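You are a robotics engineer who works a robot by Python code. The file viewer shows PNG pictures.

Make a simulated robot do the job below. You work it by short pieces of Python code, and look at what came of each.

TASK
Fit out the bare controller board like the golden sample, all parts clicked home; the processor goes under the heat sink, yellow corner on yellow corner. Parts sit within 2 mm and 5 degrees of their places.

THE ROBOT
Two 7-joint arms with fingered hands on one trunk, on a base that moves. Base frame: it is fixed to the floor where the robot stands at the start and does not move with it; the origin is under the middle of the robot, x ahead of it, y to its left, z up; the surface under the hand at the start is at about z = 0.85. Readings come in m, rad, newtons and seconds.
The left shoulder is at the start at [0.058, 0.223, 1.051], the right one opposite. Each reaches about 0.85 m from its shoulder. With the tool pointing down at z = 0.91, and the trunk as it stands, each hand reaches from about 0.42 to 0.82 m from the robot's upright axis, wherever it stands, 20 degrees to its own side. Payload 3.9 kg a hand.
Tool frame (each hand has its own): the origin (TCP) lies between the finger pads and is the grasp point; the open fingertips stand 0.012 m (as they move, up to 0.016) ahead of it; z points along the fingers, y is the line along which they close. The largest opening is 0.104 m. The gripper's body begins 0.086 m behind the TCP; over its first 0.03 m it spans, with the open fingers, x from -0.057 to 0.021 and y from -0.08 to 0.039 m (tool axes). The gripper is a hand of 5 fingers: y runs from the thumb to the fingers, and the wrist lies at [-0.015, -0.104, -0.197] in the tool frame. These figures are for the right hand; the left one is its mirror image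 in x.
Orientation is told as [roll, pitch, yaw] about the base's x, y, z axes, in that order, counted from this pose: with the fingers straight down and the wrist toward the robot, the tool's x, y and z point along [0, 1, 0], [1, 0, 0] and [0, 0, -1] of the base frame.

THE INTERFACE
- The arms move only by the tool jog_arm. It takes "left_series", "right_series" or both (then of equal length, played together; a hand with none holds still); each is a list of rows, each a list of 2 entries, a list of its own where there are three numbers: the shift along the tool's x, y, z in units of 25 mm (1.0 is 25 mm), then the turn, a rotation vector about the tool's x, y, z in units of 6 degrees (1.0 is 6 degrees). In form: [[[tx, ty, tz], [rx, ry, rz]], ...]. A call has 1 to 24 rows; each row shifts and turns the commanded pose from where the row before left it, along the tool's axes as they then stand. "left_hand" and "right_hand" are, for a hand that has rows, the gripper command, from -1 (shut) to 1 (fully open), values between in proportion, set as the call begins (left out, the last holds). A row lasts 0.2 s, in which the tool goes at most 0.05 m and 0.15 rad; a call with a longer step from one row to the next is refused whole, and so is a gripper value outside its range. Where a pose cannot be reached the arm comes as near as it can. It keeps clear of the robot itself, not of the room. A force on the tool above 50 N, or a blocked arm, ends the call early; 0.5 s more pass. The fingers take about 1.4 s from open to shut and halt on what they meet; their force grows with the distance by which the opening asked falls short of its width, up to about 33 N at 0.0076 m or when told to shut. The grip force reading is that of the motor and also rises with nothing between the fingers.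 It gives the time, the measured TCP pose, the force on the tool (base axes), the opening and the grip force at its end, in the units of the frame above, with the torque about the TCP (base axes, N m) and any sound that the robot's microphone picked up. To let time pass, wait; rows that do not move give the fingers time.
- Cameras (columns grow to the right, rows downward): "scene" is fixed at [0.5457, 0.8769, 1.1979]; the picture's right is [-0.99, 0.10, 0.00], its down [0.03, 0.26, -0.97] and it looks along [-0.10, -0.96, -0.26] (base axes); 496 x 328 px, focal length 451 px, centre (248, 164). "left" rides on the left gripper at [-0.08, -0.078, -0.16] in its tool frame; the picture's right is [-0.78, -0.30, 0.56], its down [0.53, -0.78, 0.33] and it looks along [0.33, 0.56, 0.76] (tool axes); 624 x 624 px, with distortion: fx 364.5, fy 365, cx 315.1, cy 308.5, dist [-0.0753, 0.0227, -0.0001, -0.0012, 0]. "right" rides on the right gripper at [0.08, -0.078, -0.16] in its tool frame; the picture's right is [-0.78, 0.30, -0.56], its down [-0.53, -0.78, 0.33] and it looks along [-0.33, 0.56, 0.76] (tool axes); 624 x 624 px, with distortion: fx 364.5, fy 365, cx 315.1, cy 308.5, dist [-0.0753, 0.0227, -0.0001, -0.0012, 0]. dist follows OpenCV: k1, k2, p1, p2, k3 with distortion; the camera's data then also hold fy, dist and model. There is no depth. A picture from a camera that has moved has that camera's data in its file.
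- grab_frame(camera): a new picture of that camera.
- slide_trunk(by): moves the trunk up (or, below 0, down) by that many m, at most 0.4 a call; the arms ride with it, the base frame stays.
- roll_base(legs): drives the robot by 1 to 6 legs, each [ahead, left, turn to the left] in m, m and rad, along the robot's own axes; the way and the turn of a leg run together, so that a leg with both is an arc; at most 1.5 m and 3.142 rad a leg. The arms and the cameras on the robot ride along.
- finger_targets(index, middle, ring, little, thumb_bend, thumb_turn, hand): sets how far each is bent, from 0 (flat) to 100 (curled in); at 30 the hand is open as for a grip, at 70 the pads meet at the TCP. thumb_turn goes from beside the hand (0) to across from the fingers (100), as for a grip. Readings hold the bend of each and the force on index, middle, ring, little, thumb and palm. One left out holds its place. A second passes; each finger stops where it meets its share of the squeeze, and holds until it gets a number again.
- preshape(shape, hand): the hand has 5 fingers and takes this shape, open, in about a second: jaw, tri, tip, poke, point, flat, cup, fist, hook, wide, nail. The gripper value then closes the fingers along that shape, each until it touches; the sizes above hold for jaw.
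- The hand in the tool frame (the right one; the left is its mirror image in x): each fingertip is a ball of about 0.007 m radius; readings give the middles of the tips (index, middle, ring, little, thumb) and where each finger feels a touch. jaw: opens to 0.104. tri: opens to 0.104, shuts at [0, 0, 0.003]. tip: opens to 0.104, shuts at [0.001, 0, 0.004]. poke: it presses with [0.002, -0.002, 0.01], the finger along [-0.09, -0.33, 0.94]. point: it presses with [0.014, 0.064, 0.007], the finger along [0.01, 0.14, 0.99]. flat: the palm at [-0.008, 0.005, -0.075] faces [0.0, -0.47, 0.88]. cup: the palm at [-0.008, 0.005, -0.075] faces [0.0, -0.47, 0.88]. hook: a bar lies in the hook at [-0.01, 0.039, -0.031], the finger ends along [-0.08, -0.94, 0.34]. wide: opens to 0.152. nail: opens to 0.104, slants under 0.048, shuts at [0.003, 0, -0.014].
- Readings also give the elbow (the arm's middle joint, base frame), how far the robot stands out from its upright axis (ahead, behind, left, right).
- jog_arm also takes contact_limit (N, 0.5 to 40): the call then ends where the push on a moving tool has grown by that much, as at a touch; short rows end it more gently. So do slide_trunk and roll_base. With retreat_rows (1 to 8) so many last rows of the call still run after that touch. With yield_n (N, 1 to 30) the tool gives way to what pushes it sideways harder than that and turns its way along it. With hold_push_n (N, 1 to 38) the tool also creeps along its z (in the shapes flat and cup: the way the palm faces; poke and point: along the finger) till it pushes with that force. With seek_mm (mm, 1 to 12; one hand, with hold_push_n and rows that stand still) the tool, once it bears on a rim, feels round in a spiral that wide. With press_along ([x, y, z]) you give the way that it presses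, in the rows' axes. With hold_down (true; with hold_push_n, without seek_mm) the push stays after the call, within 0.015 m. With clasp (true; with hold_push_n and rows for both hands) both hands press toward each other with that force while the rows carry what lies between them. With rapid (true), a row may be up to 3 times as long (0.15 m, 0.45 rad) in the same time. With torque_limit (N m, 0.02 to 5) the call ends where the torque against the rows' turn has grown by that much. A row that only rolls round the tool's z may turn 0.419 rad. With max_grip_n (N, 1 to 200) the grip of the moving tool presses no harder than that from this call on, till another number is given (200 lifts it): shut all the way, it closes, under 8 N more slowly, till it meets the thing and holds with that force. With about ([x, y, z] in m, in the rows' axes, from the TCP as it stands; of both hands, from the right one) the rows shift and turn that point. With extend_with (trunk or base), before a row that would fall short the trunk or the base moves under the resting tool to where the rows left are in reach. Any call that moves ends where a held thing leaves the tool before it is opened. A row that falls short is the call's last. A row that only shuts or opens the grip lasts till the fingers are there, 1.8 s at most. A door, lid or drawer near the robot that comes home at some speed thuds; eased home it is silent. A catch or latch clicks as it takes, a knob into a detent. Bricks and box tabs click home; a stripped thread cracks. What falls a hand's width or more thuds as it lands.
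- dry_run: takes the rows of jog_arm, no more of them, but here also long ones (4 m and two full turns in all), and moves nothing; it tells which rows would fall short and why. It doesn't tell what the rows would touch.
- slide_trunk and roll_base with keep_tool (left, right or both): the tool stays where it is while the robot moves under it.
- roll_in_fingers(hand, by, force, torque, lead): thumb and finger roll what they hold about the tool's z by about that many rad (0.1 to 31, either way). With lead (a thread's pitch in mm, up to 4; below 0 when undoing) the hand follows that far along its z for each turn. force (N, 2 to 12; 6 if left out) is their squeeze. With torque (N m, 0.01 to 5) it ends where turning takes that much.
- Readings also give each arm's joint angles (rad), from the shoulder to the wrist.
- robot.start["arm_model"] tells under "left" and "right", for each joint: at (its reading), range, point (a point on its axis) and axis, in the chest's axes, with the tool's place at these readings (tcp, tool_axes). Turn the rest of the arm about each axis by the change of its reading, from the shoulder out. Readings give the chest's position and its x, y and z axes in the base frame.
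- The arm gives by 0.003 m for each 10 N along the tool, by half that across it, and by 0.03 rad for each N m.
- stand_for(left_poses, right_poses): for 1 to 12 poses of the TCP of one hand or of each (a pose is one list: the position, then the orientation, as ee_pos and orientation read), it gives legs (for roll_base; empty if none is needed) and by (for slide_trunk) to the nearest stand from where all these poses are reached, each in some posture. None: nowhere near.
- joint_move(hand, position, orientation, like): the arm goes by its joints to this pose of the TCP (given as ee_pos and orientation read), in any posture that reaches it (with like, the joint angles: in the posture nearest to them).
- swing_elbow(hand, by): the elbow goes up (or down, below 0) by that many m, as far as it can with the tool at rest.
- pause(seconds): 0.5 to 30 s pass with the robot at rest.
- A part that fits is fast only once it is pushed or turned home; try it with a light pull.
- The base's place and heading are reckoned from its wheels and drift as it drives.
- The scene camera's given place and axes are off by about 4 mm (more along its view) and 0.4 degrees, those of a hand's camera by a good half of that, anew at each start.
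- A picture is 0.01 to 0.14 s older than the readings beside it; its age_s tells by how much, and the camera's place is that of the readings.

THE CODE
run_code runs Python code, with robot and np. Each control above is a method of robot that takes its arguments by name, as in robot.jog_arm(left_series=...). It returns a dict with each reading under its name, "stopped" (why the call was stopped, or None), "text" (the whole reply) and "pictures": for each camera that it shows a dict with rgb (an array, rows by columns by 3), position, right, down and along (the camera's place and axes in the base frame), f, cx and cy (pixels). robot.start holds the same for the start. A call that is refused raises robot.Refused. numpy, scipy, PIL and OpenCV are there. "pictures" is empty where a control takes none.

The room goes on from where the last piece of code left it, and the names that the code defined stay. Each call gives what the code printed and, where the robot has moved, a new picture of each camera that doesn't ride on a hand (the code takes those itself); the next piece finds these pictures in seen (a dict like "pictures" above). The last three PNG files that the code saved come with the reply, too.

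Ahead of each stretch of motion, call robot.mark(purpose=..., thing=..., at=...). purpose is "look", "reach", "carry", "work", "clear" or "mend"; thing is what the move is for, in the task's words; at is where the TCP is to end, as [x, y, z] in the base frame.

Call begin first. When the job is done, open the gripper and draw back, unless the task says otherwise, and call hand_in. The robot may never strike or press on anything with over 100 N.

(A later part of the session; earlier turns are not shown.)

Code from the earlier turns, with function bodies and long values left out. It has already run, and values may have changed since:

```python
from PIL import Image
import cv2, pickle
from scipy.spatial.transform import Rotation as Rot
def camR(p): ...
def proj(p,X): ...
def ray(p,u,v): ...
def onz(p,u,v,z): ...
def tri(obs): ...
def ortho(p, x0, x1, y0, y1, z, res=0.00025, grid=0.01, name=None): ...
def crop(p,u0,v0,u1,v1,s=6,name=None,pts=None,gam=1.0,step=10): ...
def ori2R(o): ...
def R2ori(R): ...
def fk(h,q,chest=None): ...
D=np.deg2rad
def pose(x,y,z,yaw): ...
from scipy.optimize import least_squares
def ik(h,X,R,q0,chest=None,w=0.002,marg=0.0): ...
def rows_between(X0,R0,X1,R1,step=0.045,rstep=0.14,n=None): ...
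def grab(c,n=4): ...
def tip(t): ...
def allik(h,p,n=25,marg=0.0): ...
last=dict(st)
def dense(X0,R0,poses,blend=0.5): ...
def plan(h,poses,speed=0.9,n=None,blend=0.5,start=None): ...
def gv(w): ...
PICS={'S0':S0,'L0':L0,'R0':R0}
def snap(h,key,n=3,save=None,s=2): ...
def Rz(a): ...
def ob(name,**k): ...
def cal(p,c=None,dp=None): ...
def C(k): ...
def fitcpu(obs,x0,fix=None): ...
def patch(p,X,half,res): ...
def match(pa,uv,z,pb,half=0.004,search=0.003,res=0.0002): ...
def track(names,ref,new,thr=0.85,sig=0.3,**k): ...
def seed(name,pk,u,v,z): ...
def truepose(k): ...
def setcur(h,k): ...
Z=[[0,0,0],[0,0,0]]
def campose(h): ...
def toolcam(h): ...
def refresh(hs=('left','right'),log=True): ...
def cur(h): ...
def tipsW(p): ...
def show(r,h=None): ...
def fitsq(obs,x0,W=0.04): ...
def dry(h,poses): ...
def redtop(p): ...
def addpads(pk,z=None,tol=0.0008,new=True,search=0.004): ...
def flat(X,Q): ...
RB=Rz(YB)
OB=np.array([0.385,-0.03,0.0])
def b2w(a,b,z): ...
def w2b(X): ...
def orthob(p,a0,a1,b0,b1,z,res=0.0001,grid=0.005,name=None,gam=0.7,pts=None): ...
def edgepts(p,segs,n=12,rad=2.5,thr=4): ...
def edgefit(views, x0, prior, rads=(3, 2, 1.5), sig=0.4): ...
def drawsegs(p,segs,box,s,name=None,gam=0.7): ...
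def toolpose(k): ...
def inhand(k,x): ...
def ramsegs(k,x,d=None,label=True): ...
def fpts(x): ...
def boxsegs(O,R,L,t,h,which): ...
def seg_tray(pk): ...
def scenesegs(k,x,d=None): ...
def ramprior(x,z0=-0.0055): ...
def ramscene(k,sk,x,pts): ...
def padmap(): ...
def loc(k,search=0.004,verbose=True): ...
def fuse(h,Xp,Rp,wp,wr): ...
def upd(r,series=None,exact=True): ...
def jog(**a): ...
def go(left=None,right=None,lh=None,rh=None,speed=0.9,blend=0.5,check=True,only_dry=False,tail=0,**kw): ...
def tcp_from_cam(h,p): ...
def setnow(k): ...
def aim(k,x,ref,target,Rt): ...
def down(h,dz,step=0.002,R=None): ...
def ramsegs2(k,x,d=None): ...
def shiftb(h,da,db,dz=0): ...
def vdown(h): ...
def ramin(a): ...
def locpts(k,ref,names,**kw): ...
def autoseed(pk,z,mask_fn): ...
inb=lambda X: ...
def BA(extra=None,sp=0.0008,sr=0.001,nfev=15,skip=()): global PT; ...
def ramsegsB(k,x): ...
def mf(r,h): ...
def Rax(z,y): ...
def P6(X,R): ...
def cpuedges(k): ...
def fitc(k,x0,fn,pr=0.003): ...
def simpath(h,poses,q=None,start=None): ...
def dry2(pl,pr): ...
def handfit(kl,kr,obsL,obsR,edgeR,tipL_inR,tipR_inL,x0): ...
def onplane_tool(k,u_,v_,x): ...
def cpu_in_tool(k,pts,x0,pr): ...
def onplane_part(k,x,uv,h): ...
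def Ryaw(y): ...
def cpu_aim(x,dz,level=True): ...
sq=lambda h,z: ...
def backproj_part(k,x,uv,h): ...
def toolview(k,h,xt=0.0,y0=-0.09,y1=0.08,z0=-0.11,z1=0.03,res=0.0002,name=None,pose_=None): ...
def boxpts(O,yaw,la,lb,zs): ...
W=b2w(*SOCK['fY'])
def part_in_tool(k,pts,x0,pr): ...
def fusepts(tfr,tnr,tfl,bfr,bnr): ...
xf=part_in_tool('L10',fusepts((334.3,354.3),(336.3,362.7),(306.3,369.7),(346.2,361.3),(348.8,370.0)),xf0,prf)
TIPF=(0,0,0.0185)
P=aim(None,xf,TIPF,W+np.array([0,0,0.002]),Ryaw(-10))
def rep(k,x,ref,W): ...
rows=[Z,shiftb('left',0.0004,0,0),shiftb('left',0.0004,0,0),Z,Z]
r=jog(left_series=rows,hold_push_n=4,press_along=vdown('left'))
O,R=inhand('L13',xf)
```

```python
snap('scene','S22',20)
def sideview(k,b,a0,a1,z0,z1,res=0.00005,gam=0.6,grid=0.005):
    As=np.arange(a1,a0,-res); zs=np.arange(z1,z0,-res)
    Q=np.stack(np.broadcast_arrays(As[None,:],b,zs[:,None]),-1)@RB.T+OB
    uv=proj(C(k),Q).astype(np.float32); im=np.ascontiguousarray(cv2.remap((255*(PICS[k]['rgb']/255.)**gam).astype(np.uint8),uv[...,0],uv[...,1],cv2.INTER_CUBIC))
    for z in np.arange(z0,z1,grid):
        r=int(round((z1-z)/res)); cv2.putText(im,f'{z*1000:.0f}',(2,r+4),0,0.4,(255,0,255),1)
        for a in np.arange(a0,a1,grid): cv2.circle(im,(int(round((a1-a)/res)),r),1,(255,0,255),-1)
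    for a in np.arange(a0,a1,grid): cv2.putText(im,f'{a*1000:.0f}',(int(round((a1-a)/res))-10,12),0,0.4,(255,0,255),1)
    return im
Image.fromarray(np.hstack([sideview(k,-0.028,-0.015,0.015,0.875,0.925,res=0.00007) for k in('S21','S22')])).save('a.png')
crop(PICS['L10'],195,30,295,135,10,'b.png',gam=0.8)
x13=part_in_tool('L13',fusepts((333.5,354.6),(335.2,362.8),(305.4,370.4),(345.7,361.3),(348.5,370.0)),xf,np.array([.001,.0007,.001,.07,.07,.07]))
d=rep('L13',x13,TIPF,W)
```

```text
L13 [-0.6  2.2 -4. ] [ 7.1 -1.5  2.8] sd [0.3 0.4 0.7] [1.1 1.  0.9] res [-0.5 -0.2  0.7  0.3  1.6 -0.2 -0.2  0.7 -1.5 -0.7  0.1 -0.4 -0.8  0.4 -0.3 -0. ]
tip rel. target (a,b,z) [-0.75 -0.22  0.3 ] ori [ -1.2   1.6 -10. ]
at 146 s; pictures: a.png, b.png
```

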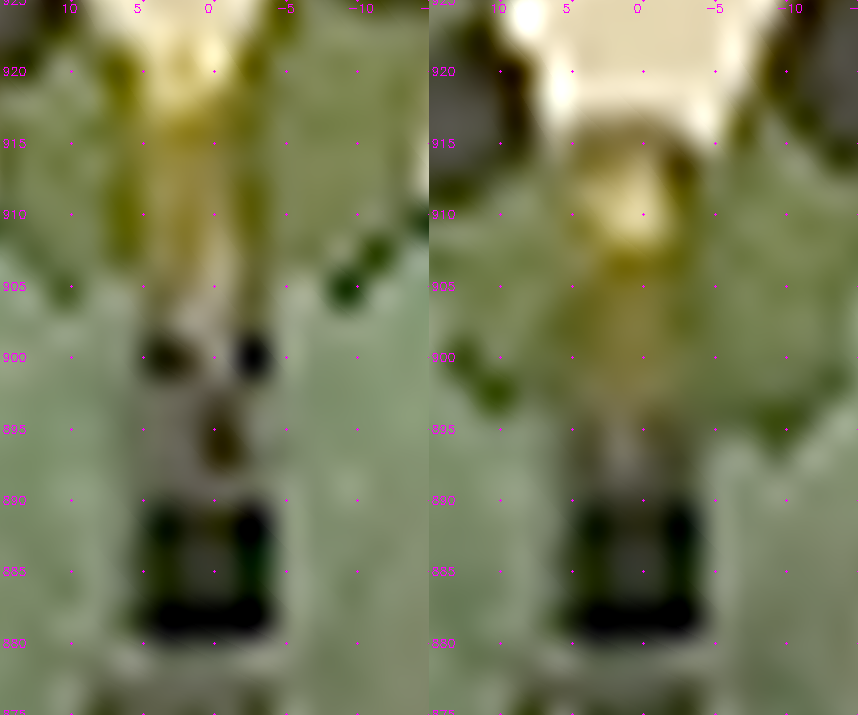

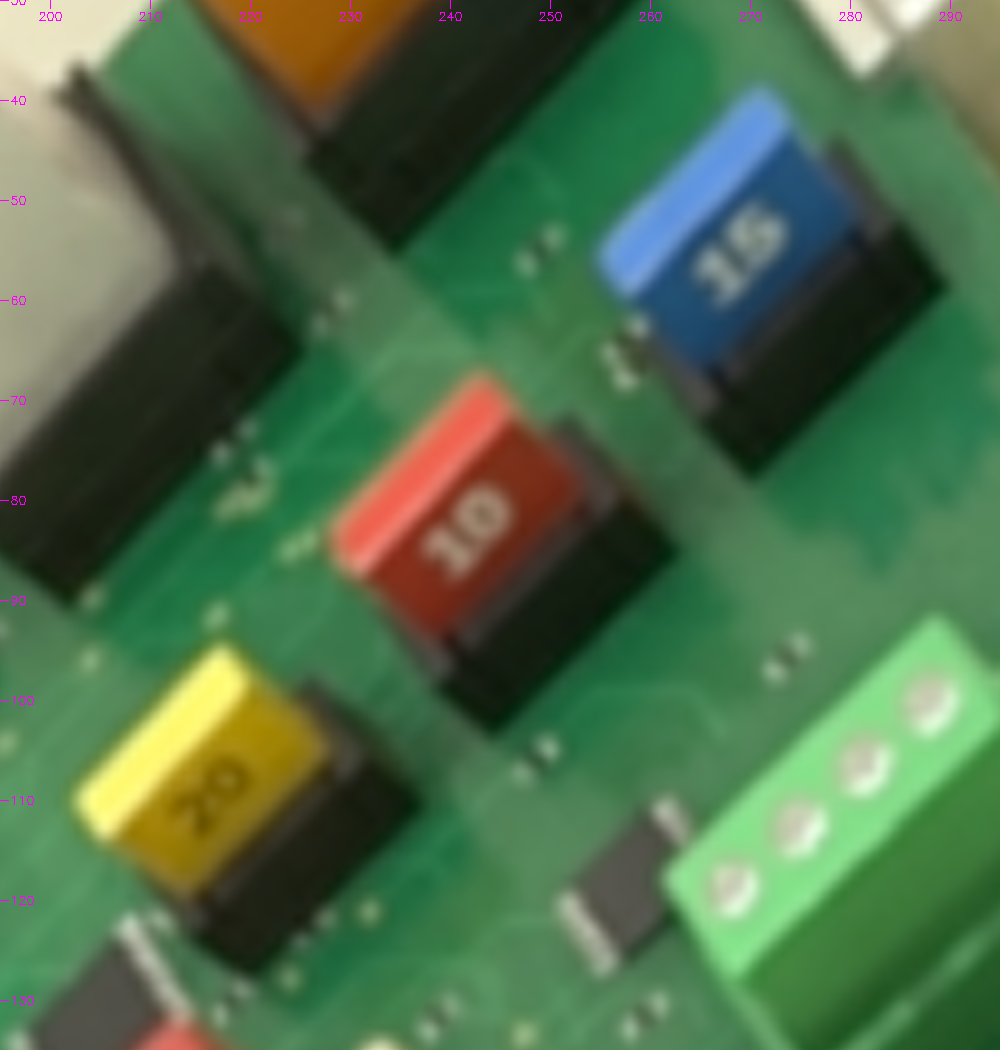

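```python
r=jog(left_series=[Z]*6,hold_push_n=9,press_along=vdown('left')); show(r,'left')
p=snap('left','L14',5); loc('L14'); setnow('L14')
d=rep('L14',xf,TIPF,W)
O,R=inhand('L14',xf)
crop(C('L14'),300,345,375,400,14,'a.png',gam=0.5,pts=[O+R@np.array(q) for q,_ in fusepts(*[0]*5)]+boxpts(W,-10,0.0108,0.024,[0]))
```

```text
stopped: None t 149.6
left pos [378.1 -64.6 901.3] ori [ 0.16 -5.72 -7.09] F [-2.1, 1.6, 8.1] M [0.0, -0.01, -0.02] w 0.0036 gf 10.4 ff [10.5, 0.0, 0.0, 0.0, 12.0, 0.0]
   left_mean force : [-1.23, 0.4, 6.84]
   left_touch : [[-0.001, 0.004, 0.0029], None, None, None, [0.001, -0.0017, 0.003]]
loc L14 18 of 39 shift [ 0.9 -0.3  0. ] dp [-1.8 -0.6  1.8  0.3  0.2  0.2] rms px 0.18
tip rel. target (a,b,z) [-0.05 -0.22 -2.77] ori [-0.1 -0.2 -9.9]
at 150 s; pictures: scene, a.png
```

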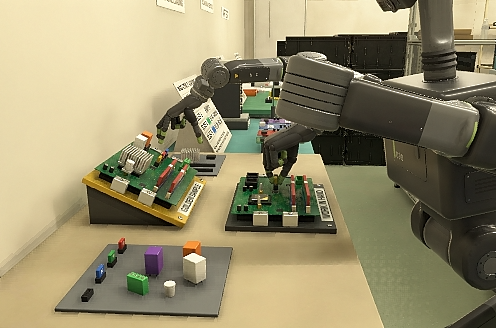

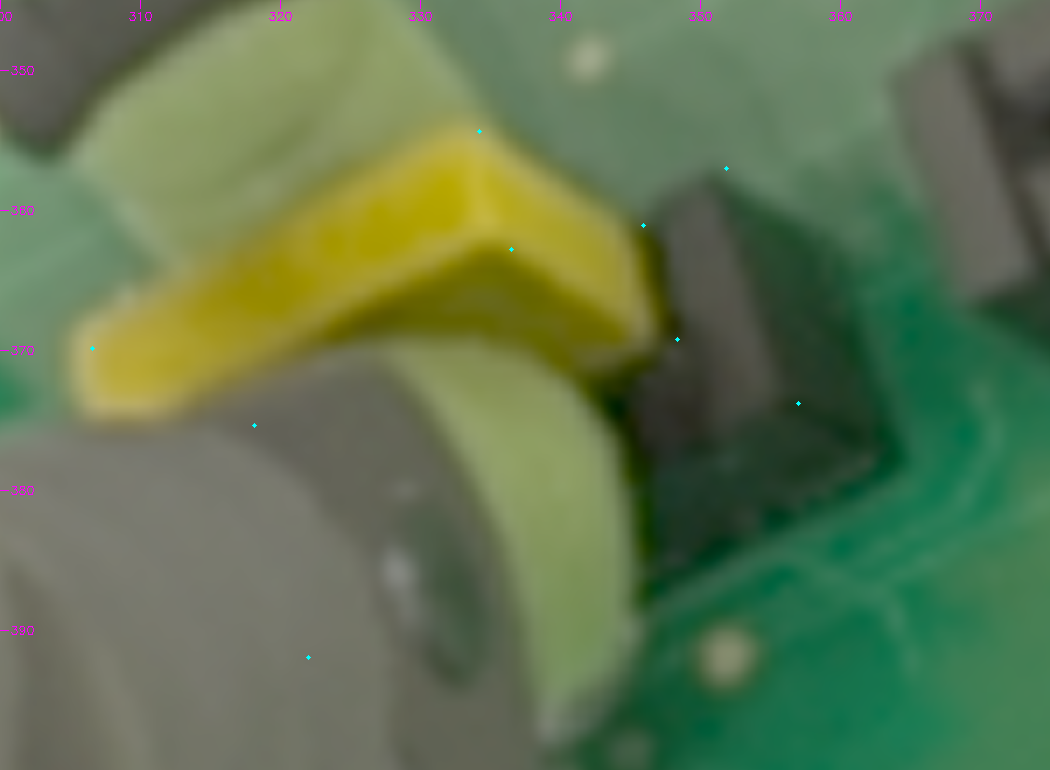

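```python
r=jog(left_series=[Z]*6,left_hand=-1,max_grip_n=15,hold_push_n=14,press_along=vdown('left')); show(r,'left')
p=snap('left','L15',5); loc('L15'); setnow('L15')
d=rep('L15',xf,TIPF,W)
O,R=inhand('L15',xf)
crop(C('L15'),295,340,370,395,14,'a.png',gam=0.5,pts=[O+R@np.array(q) for q,_ in fusepts(*[0]*5)]+boxpts(W,-10,0.0108,0.024,[0]))
```

```text
stopped: None t 153.7
left pos [376.2 -65.5 899.2] ori [ 0.02 -5.8  -7.2 ] F [-4.4, -2.1, 12.9] M [-0.04, 0.03, -0.02] w 0.0021 gf 15.2 ff [17.0, 0.0, 0.1, 0.0, 23.0, 0.0]
   left_mean force : [-3.13, -1.32, 11.05]
   left_touch : [[-0.0017, 0.0035, 0.0032], None, None, None, [0.0011, -0.0024, 0.0042]]
loc L15 23 of 35 shift [0.3 0.8 0. ] dp [-0.8 -1.6  0.9  1.1 -0.  -0.1] rms px 0.2
tip rel. target (a,b,z) [-0.52 -1.74 -5.52] ori [ -0.3  -0.2 -10. ]
at 154 s; pictures: scene, a.png
```

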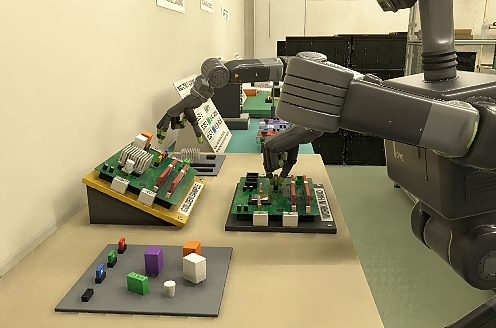

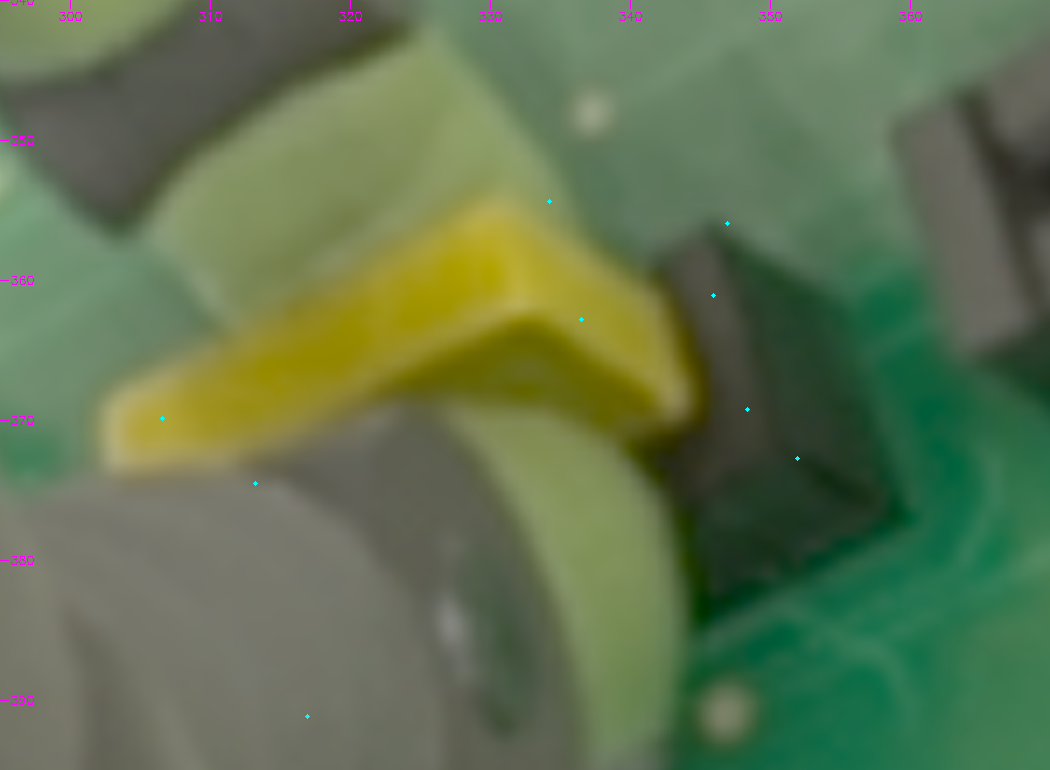

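```python
def fuse_on_board(k,pts,W,x0=None):
    # pose with the blade tip held in the slot: x = da,db,depth,rx,ry,rz
    def OR(x):
        R=Ryaw(-10)@Rot.from_rotvec(x[3:]).as_matrix(); return W+RB@np.array([x[0],x[1],-x[2]])-R@np.array(TIPF),R
    def f(x):
        O,R=OR(x)
        return np.r_[((proj(C(k),np.array([q for q,uv in pts])@R.T+O)-np.array([uv for q,uv in pts]))/0.4).ravel(),x[0]/0.0002,x[1]/0.0003,x[3]/0.04,x[4]/0.03,x[5]/0.02]
    s=least_squares(f,np.zeros(6),x_scale=0.001); print(k,'da,db,depth',np.round(s.x[:3]*1000,1),'rot',np.round(np.rad2deg(s.x[3:]),1),'res',np.round(s.fun,1)); return s.x
Wf=b2w(0.00035,-0.0371,0.8906)
fuse_on_board('L13',fusepts((333.5,354.6),(335.2,362.8),(305.4,370.4),(345.7,361.3),(348.5,370.0)),Wf)
fuse_on_board('L14',fusepts((333.3,353.6),(335.2,362.0),(304.7,369.0),(344.5,361.0),(347.2,369.7)),Wf)
fuse_on_board('L15',fusepts((330.6,353.8),(332.4,362.3),(302.0,369.0),(342.0,361.0),(344.7,369.8)),Wf)
snap('scene','S23',20)
Image.fromarray(np.hstack([sideview(k,-0.028,-0.015,0.015,0.875,0.925,res=0.00007) for k in('S22','S23')])).save('a.png')
print(last['left_fingertips'],last['left_touch'])
```

```text
L13 da,db,depth [-0.1 -0.   0.4] rot [ 0.8 -0.7 -0. ] res [-0.3  0.1  1.   0.6  1.7 -0.4 -0.6  0.4 -1.9 -1.  -0.4 -0.1  0.3 -0.4 -0. ]
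L14 da,db,depth [-0.1  0.1  1.9] rot [0.8 1.2 0.3] res [-0.5  0.4  0.2  0.4  0.8 -0.2  0.3  0.1 -0.8 -1.3 -0.4  0.3  0.4  0.7  0.2]
L15 da,db,depth [-0.1 -0.   4.2] rot [0.7 1.1 0.5] res [-0.4  0.4  0.4  0.1  1.1 -0.  -0.   0.5 -1.3 -1.2 -0.3 -0.1  0.3  0.7  0.4]
[[-0.0006, 0.0077, 0.0043], [0.0084, -0.0024, -0.0592], [0.0248, -0.0043, -0.0649], [0.0371, -0.0049, -0.0706], [0.0011, -0.0066, 0.0041]] [[-0.0017, 0.0035, 0.0032], None, None, None, [0.0011, -0.0024, 0.0042]]
at 157 s; pictures: a.png
```

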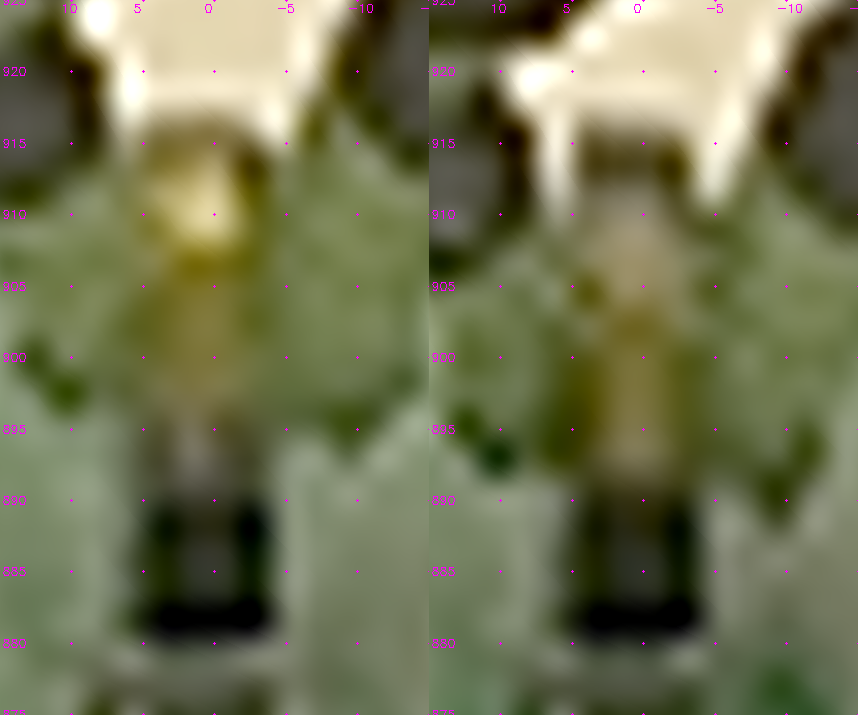

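```python
robot.mark(purpose='work',thing='yellow fuse',at=[0.3765,-0.0645,0.903])
r=jog(left_series=[shiftb('left',0.0,0.0006,0.0035),shiftb('left',0,0.0004,0.003)]); show(r,'left')
r=jog(left_series=[shiftb('left',0,0,0.001),shiftb('left',0,0,0.003)],left_hand=gv(0.009)); show(r,'left')
p=snap('left','L16',5); loc('L16'); setnow('L16')
print(w2b(toolpose('L16')[0])*1000,last['left_fingertips'])
crop(C('L16'),295,340,370,395,14,'a.png',gam=0.5,pts=boxpts(Wf,-10,0.0052,0.0188,[0.0143,0.0025]))
```

```text
stopped: None t 157.1
left pos [377.6 -66.4 900.3] ori [ 0.2  -5.44 -7.18] F [-1.3, -1.7, 2.4] M [-0.01, 0.05, 0.0] w 0.002 gf 15.1 ff [14.3, 0.0, 0.0, 0.0, 17.9, 0.0]
   left_touch : [[-0.0021, 0.0044, 0.0024], None, None, None, [-0.0011, -0.0014, 0.0038]]
stopped: None t 158.1
left pos [378.3 -61.5 904.1] ori [ 0.31 -5.61 -7.14] F [0.9, 0.2, 0.1] M [-0.02, 0.0, 0.02] w 0.011 gf 0.0 ff [0.0, 0.1, 0.0, 0.1, 0.1, 0.0]
loc L16 29 of 42 shift [2.  1.9 0. ] dp [-2.3 -2.5  0.5  1.4  0.4 -0.6] rms px 0.2
[ -2.0445 -35.2891 904.6677] [[-0.0012, 0.0112, 0.003], [0.0084, -0.0024, -0.0592], [0.0248, -0.0043, -0.0649], [0.0371, -0.0049, -0.0706], [-0.0011, -0.0102, 0.0027]]
at 158 s; pictures: scene, a.png
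```

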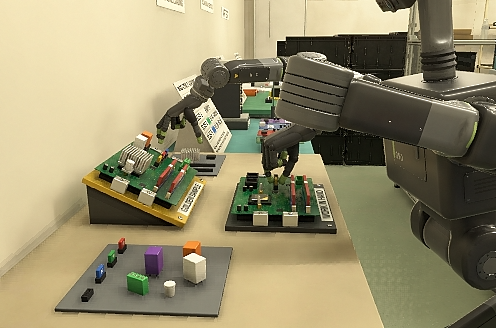

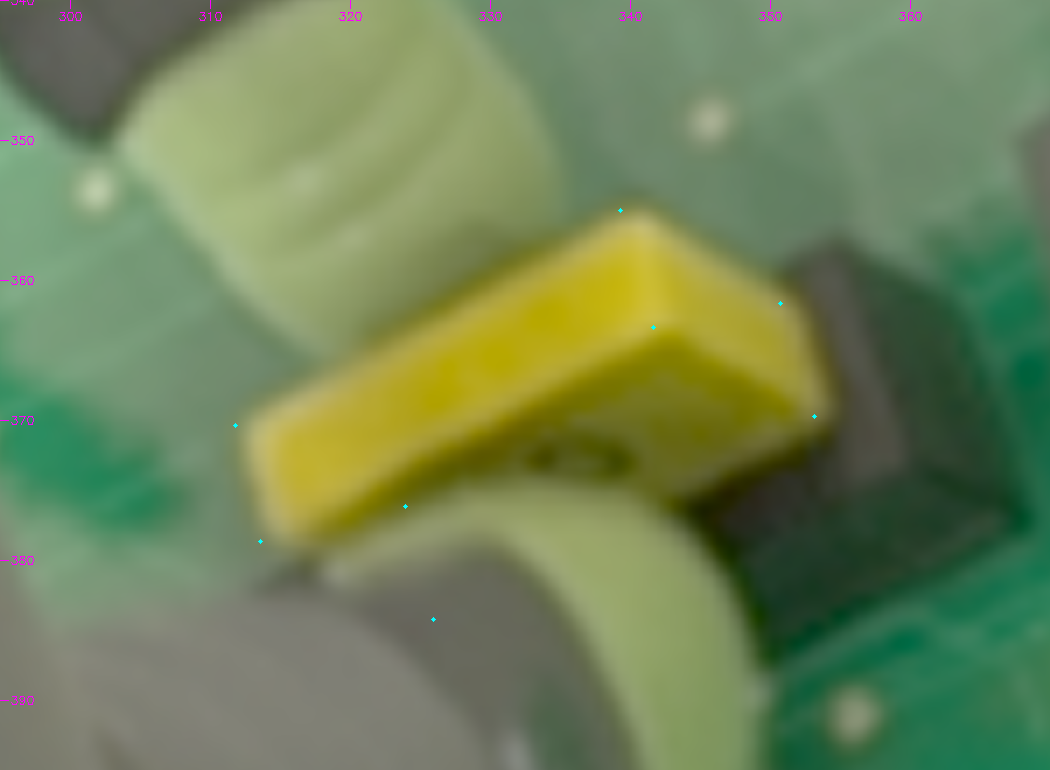

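```python
T=b2w(-0.0009,-0.0362,0.9038)
r=jog(left_series=plan('left',[pose(*T,-10)],0.7)); show(r,'left')
r=jog(left_series=[Z]*7,left_hand=-1,max_grip_n=15,hold_push_n=15); show(r,'left')
p=snap('left','L17',5); loc('L17'); setnow('L17')
print(w2b(toolpose('L17')[0])*1000,last['left_fingertips'])
crop(C('L17'),295,340,370,395,14,'a.png',gam=0.5,pts=boxpts(Wf,-10,0.0052,0.0188,[0.012,0.0]))
```

```text
stopped: None t 161.3
left pos [378.3 -65.2 903.4] ori [  0.01   0.02 -10.03] F [0.7, -0.1, 0.9] M [-0.02, 0.0, 0.0] w 0.0093 gf 0.1 ff [0.0, 0.1, 0.1, 0.0, 0.0, 0.0]
stopped: None t 163.8
left pos [380.2 -63.1 899.1] ori [-0.31 -0.44 -9.95] F [-0.9, 1.9, 15.1] M [-0.02, -0.01, -0.01] w 0.0025 gf 15.1 ff [18.5, 0.0, 0.0, 0.0, 19.3, 0.0]
   left_mean force : [-0.39, 1.85, 14.68]
   left_touch : [[-0.0007, 0.0032, 0.0054], None, None, None, [0.0007, -0.0041, 0.0043]]
loc L17 35 of 45 shift [0.5 1.1 0. ] dp [-1.  -2.1  0.9  1.6  0.1 -0.3] rms px 0.29
[  0.6292 -35.7927 900.0823] [[-0.0013, 0.0061, 0.0041], [0.008, -0.0021, -0.0585], [0.0247, -0.0045, -0.0651], [0.0372, -0.0049, -0.0699], [0.0001, -0.0081, 0.0021]]
at 164 s; pictures: scene, a.png
```

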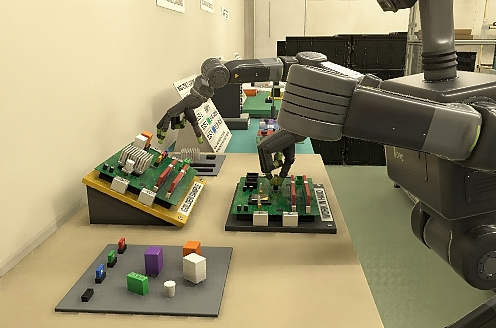

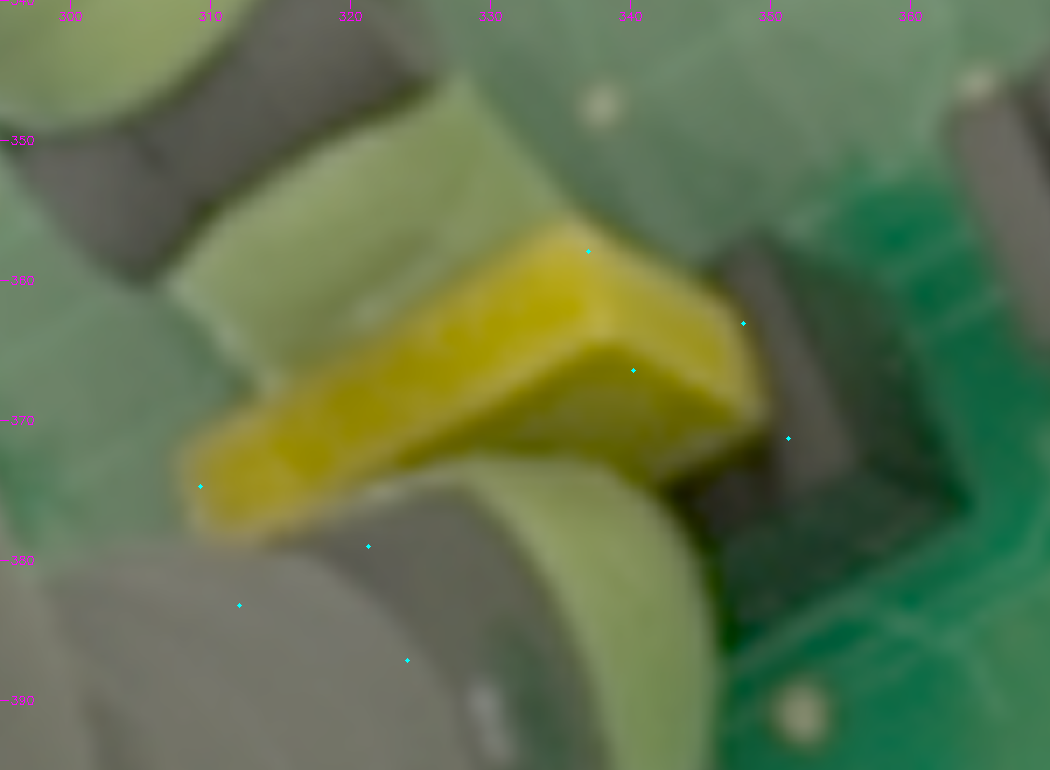

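```python
print(last['text'][-900:])
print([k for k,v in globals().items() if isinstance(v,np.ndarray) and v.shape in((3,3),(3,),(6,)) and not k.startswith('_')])
for k in PICS:
    if k[0] in 'RL':
        cc=C(k); G=(PT['g_c1']+PT['g_c2'])/2 if False else np.array([0.625,-0.14,0.93]); uv=proj(cc,G).ravel(); d=cc['position']-G
        if 0<uv[0]<624 and 0<uv[1]<624 and np.dot(-d,cc['along'])>0: print(k,np.round(uv),np.round(RB.T@d*1000),end=' | ')
crop(PICS['L10'],245,30,295,85,20,'b.png',gam=0.5,step=5)
```

```text
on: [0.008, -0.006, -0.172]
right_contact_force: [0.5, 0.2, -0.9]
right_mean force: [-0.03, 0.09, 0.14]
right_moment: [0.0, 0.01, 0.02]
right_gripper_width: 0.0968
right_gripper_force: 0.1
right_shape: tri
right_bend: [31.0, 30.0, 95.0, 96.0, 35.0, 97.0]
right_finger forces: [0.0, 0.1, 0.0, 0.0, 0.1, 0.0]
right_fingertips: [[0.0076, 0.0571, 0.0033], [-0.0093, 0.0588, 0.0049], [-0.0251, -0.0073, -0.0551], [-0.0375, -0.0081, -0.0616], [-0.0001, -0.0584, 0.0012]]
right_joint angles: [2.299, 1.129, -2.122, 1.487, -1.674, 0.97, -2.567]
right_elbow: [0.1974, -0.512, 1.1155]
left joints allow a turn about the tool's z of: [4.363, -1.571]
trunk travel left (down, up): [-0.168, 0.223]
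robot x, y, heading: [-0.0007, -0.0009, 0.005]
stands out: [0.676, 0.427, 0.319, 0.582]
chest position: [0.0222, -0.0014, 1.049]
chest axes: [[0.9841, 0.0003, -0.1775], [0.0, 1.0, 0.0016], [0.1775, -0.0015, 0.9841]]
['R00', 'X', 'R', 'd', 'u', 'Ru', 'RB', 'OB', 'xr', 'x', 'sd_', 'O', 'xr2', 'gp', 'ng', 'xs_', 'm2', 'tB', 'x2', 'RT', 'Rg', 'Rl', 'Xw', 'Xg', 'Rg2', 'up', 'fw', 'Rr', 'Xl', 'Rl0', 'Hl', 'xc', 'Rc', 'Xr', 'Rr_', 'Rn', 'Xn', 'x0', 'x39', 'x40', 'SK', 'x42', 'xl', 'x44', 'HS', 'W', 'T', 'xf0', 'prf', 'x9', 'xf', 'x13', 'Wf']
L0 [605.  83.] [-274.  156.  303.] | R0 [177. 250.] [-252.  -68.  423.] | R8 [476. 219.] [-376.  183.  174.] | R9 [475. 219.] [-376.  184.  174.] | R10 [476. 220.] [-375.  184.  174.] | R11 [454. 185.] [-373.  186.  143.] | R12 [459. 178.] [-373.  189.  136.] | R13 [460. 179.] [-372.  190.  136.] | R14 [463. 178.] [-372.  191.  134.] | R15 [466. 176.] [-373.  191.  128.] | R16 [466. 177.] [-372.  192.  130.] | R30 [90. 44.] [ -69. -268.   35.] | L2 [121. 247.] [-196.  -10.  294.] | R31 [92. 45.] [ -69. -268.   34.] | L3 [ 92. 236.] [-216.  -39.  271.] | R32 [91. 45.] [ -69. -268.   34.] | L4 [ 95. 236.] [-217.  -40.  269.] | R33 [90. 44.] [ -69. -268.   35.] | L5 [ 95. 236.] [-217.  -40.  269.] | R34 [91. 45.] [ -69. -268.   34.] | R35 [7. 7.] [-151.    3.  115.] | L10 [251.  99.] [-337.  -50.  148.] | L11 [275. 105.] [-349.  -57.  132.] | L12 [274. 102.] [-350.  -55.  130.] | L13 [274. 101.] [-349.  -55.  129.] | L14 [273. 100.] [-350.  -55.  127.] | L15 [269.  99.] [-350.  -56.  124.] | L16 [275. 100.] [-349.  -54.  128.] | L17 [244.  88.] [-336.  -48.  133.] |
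at 164 s; pictures: b.png
```

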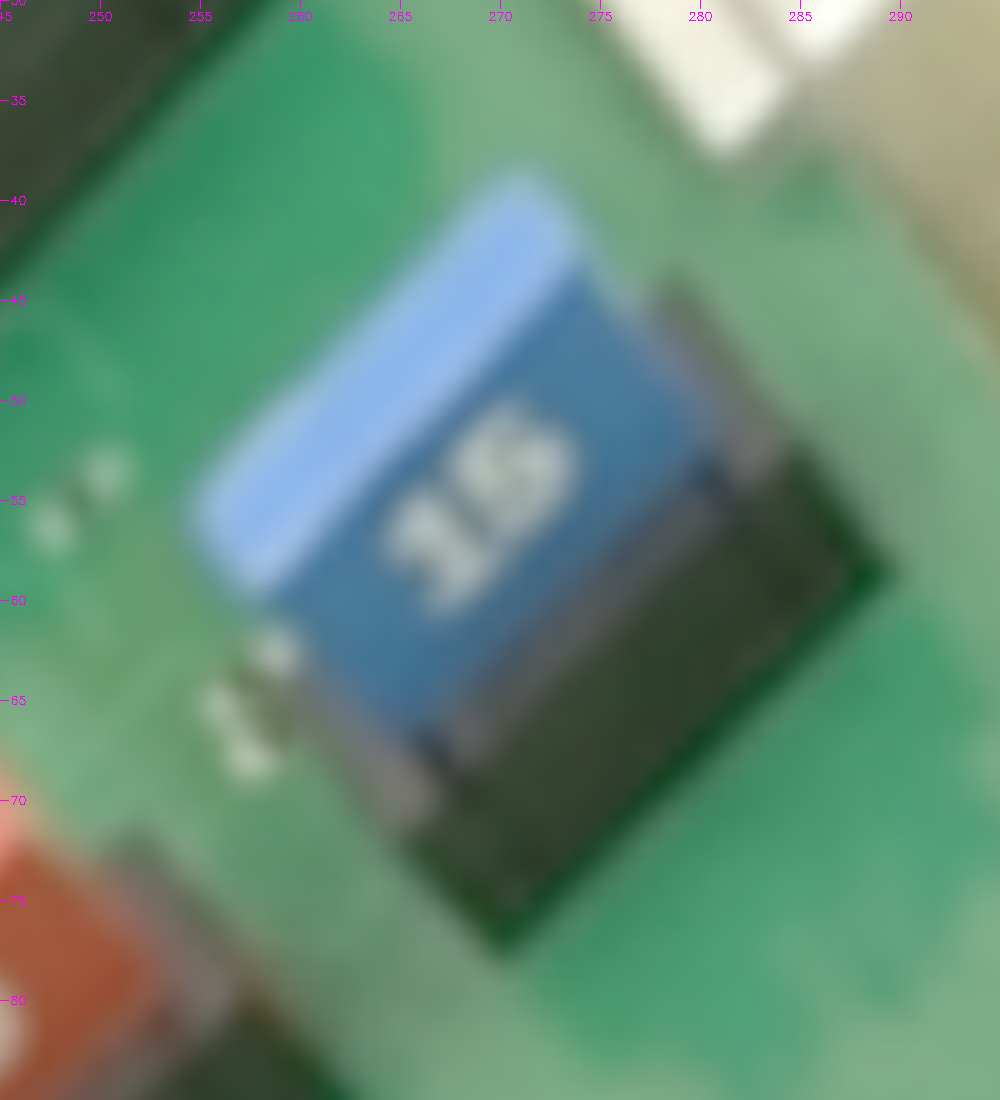

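```python
c=C('L10')
hp=[]
def hc(b0,d):
    for key,uv in d.items():
        hp.append(((0.00035+(0.0054 if key[1]=='F' else -0.0054),b0+(0.0119 if key[2]=='L' else -0.0119),0.00925 if key[0]=='t' else 0),uv))
hc(-0.1012,dict(tNL=(265.2,71.8),tNR=(284.2,52.5),tFR=(278.8,43.7),bNL=(270.2,77.8),bNR=(289.5,58.5)))
hc(-0.0692,dict(tNL=(238.5,97.8),bNL=(244.3,103.3),bNR=(262.7,85.0),tNR=(257,79.5),tFR=(251.8,71.5)))
hc(-0.0372,dict(bNL=(220.5,127.3),bNR=(236.8,110.3),tNR=(231,105.5),tFR=(226.2,97.8)))
hp+=[((-0.085,-0.122,0),(345.5,120.3)),((0.0325,0.008,0.0328),(157.5,110.5)),((0.0325,0.09,0.0328),(105.0,171.0))]
def GF(x): return x[:3],Rot.from_euler('zyx',[0,0,0]).as_matrix()@Rz(x[5])@Rot.from_euler('y',x[4]).as_matrix()@Rot.from_euler('x',x[3]).as_matrix()
def f(x):
    O,R=GF(x); w=np.ones((len(hp),1)); w[-3:]=0.3
    return np.r_[(w*(proj(c,np.array([q for q,_ in hp])@R.T+O)-np.array([uv for _,uv in hp]))).ravel(),x[3]/0.01]
s=least_squares(f,[0.64,-0.075,0.92,0,D(-25),D(-10)]); print(s.x[:3],np.rad2deg(s.x[3:]),np.round(s.fun,1))
GO,GR=GF(s.x)
def gz(a,b,uv):
    s=least_squares(lambda z:proj(c,GO+GR@np.array([a,b,z[0]])).ravel()-uv,[0.02]); return round(s.x[0]*1000,1),np.round(s.fun,1).tolist()
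for i,j,uv in((1,-1,(271.0,37.8)),(-1,-1,(274.3,42.7)),(-1,1,(257.8,60.3)),(1,1,(254.3,55.5)),(-1,1,(264.8,67.5)),(-1,-1,(281.0,51.0))):
    print(gz(0.00035+i*0.0026,-0.1012+j*0.0094,np.array(uv)))
fuse_on_board('L17',fusepts((335.6,355.8),(338.0,364.2),(307.5,372.3),(347.0,361.5),(350.0,369.8)),Wf)
```

```text
[ 0.6511 -0.0771  0.9295] [ -0.139  -25.1593 -10.0102] [-0.9  0.8  0.5 -0.3 -0.2  0.  -0.7  0.5  0.   0.  -0.2  1.  -0.3  0.3  0.1 -0.1  0.5 -0.1 -0.1 -0.5 -0.5  0.5  0.9 -0.4  0.8 -0.2  0.3 -0.9  0.1 -0.9 -0.7
 -0.4 -0.2 -0.7 -0.2]
(np.float64(22.5), [-0.6, 0.5])
(np.float64(21.7), [-0.4, 0.3])
(np.float64(21.1), [-0.1, 0.1])
(np.float64(22.0), [-0.1, 0.0])
(np.float64(9.9), [-0.3, 0.3])
(np.float64(10.2), [-0.6, 0.5])
L17 da,db,depth [ 0.1 -0.2  4.9] rot [ 2.5 -0.   0.5] res [-0.4 -0.2  0.9 -0.1  0.3  0.3 -0.6  0.5 -0.7  0.2  0.4 -0.8  1.1 -0.   0.5]
at 164 s; pictures: none, as the robot has not moved
```

```python
robot.mark(purpose='work',thing='yellow fuse',at=[0.379,-0.0645,0.902])
r=jog(left_series=[shiftb('left',0.0,0.0,0.004),shiftb('left',0,0,0.003)]); show(r,'left')
r=jog(left_series=[shiftb('left',0,0,0.002),shiftb('left',0,0,0.0025)],left_hand=gv(0.009)); show(r,'left')
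p=snap('left','L18',3); loc('L18'); setnow('L18')
print(w2b(toolpose('L18')[0])*1000,last['left_fingertips'])
crop(C('L18'),295,340,370,395,14,'a.png',gam=0.5,pts=boxpts(Wf,-10,0.0052,0.0188,[0.0136,0.0018]))
```

```text
stopped: None t 164.7
left pos [380.4 -64.3 899.2] ori [-0.12 -0.09 -9.9 ] F [0.7, 0.9, 2.3] M [0.0, -0.02, 0.01] w 0.002 gf 14.9 ff [15.5, 0.0, 0.1, 0.1, 14.4, 0.0]
   left_touch : [[-0.0003, 0.0024, 0.0035], None, None, None, [0.0002, -0.0037, 0.003]]
stopped: None t 165.7
left pos [380.3 -64.3 903.9] ori [-0.13 -0.14 -9.94] F [0.3, -0.3, -1.5] M [-0.02, -0.03, -0.02] w 0.0064 gf 0.1 ff [0.0, 0.1, 0.0, 0.1, 0.0, 0.1]
loc L18 33 of 47 shift [0.4 0.6 0. ] dp [-1.  -1.6  1.2  1.6  0.2 -0. ] rms px 0.17
[  0.197  -36.4089 905.9773] [[-0.001, 0.0089, 0.0037], [0.008, -0.0021, -0.0585], [0.0248, -0.0054, -0.0647], [0.0372, -0.0049, -0.0699], [0.0017, -0.0122, 0.0029]]
at 166 s; pictures: scene, a.png
```

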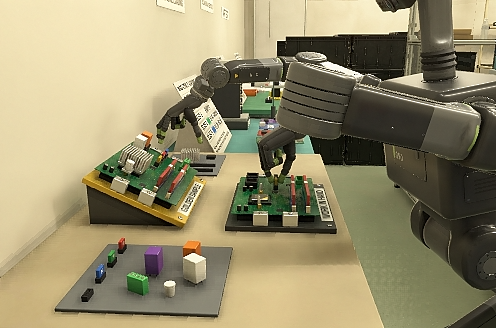

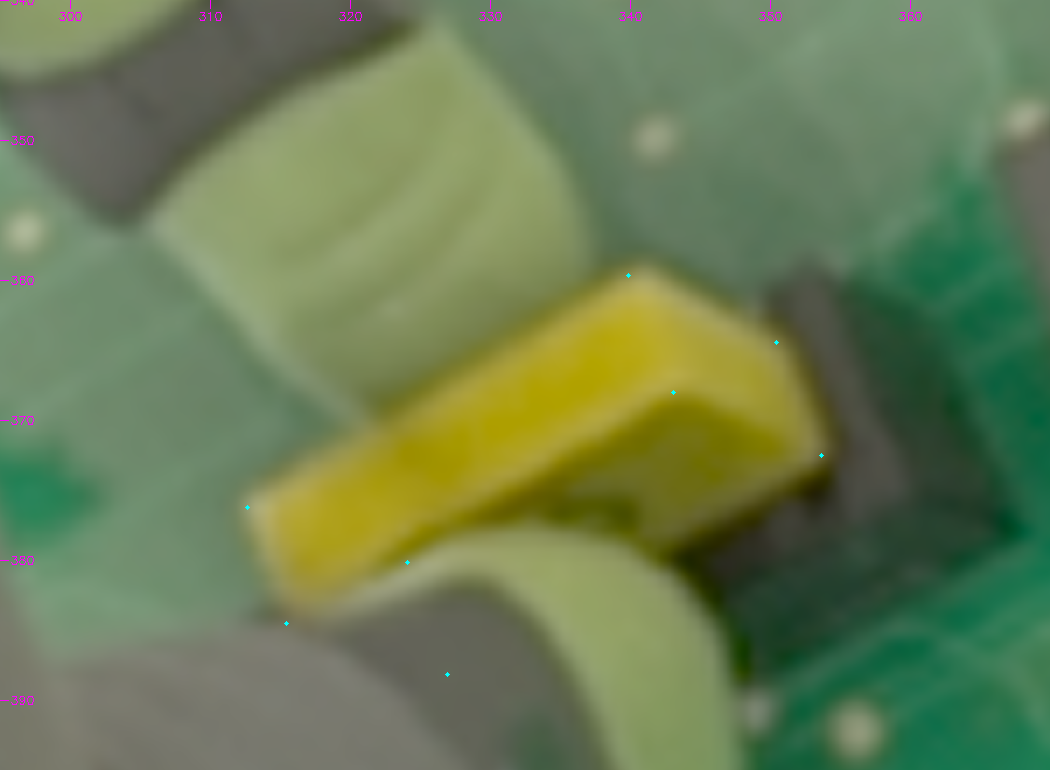

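```python
r=jog(left_series=[Z]*7,left_hand=-1,max_grip_n=24,hold_push_n=22); show(r,'left')
p=snap('left','L19',5); loc('L19'); setnow('L19')
print(w2b(toolpose('L19')[0])*1000,last['left_fingertips'])
crop(C('L19'),295,340,370,395,14,'a.png',gam=0.5,pts=boxpts(Wf,-10,0.0052,0.0188,[0.0126,0.0008]))
```

```text
stopped: None t 170.4
left pos [380.6 -64.5 899.6] ori [-0.45 -0.66 -9.93] F [-2.1, 2.9, 22.1] M [0.0, -0.01, 0.03] w 0.0031 gf 24.1 ff [26.0, 0.1, 0.1, 0.1, 29.3, 0.0]
   left_mean force : [-1.62, 2.4, 21.44]
   left_touch : [[-0.0026, 0.0014, 0.0036], None, None, None, [-0.0001, -0.0048, 0.0022]]
loc L19 33 of 40 shift [0.3 0.1 0. ] dp [-0.6 -1.3  0.6  2.9  0.1  0.1] rms px 0.18
[  0.7856 -36.0094 900.4356] [[-0.0017, 0.0052, 0.0034], [0.0081, -0.0016, -0.0575], [0.0247, -0.0032, -0.0655], [0.0367, -0.0061, -0.0702], [0.0004, -0.0086, 0.0023]]
at 171 s; pictures: scene, a.png
```

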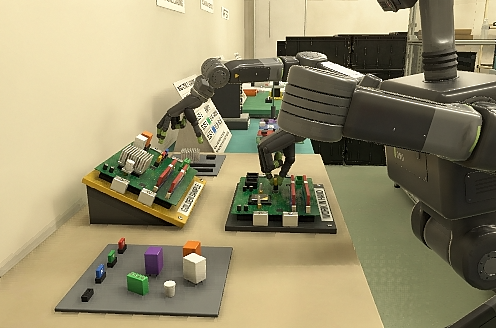

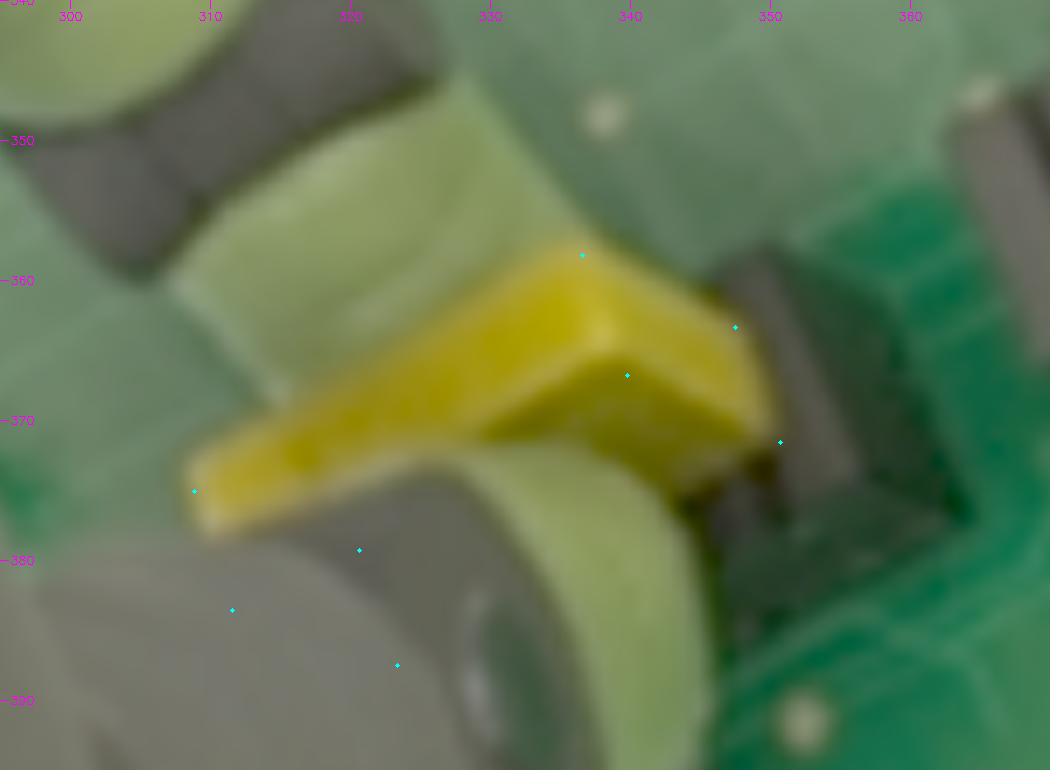

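```python
r=jog(left_series=down('left',-0.0145,0.005)+[Z,Z]); show(r,'left')
p=snap('left','L20',3); loc('L20'); setnow('L20')
print(w2b(toolpose('L20')[0])*1000,last['left_fingertips'])
crop(C('L20'),295,340,370,395,14,'a.png',gam=0.5,pts=boxpts(Wf,-10,0.0052,0.0188,[0.0136,0.0018]))
```

```text
stopped: None t 174.4
left pos [379.9 -64.2 902.1] ori [ 0.05 -0.18 -9.92] F [0.8, 1.5, -2.1] M [0.02, -0.04, 0.03] w 0.0029 gf 24.3 ff [21.6, 0.0, 0.1, 0.1, 20.4, 0.0]
   left_mean force : [0.82, 0.97, -0.25]
   left_touch : [[-0.0026, 0.002, 0.0026], None, None, None, [-0.0003, -0.0039, 0.002]]
loc L20 33 of 47 shift [-0.3  0.4  0. ] dp [-0.4 -1.4  1.2  1.4  0.1 -0.5] rms px 0.2
[  0.7138 -36.6359 903.8493] [[-0.0022, 0.0059, 0.0033], [0.0081, -0.0016, -0.0575], [0.0247, -0.0032, -0.0655], [0.0367, -0.0061, -0.0702], [0.0004, -0.0086, 0.0023]]
at 175 s; pictures: scene, a.png
```

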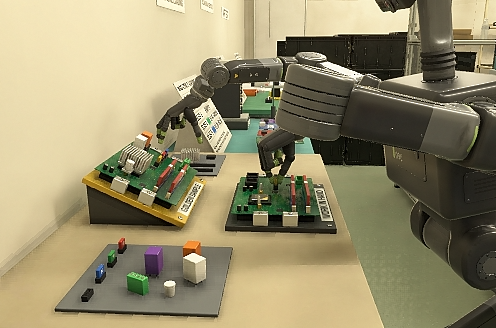

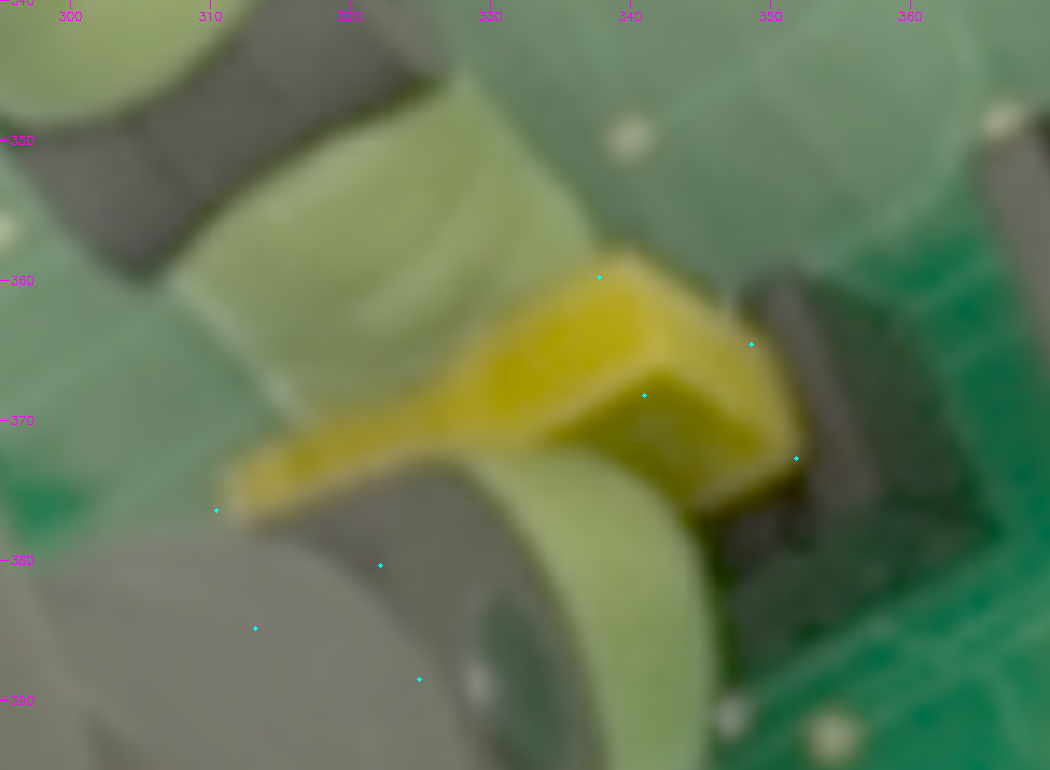

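```python
def grab(c,n=4):
    ps=[robot.grab_frame(camera=c) for i in range(n)]
    for q in ps:
        for l in q['text'].split('\n'):
            if 'heard' in l or 'sound' in l: print('SOUND in frame:',l)
    p=dict(ps[-1]['pictures'][c]); p['rgb']=np.mean([q['pictures'][c]['rgb'].astype(float) for q in ps],0).round().astype(np.uint8)
    p['cam']=c; grab.last=ps[-1]
    return p
r=jog(left_series=down('left',-0.0025,0.003)+[Z,Z,Z]); show(r,'left')
p=snap('left','L21',3); loc('L21'); setnow('L21')
print(w2b(toolpose('L21')[0])*1000,last['left_fingertips'])
print(list(grab.last.keys()))
crop(C('L21'),295,340,370,395,14,'a.png',gam=0.5,pts=boxpts(Wf,-10,0.0052,0.0188,[0.0136,0.0018]))
```

```text
stopped: None t 177.5
left pos [379.6 -66.2 906.8] ori [-0.08 -0.17 -9.96] F [2.2, 0.0, 0.6] M [0.02, -0.03, 0.04] w 0.0029 gf 24.4 ff [23.0, 0.1, 0.1, 0.0, 21.3, 0.0]
   left_mean force : [1.49, 0.25, 0.01]
   left_touch : [[-0.002, 0.0021, 0.003], None, None, None, [0.0007, -0.0024, 0.0014]]
   heard : pop
loc L21 34 of 46 shift [1.5 0.1 0. ] dp [-1.9 -1.   0.7  1.8  0.3 -0.7] rms px 0.22
[  0.716  -37.8019 909.8071] [[-0.0022, 0.0059, 0.0033], [0.0081, -0.0016, -0.0575], [0.0247, -0.0032, -0.0655], [0.0367, -0.0061, -0.0702], [0.0004, -0.0086, 0.0023]]
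['stopped', 'text', 'taken', 'pictures']
at 178 s; pictures: scene, a.png
```

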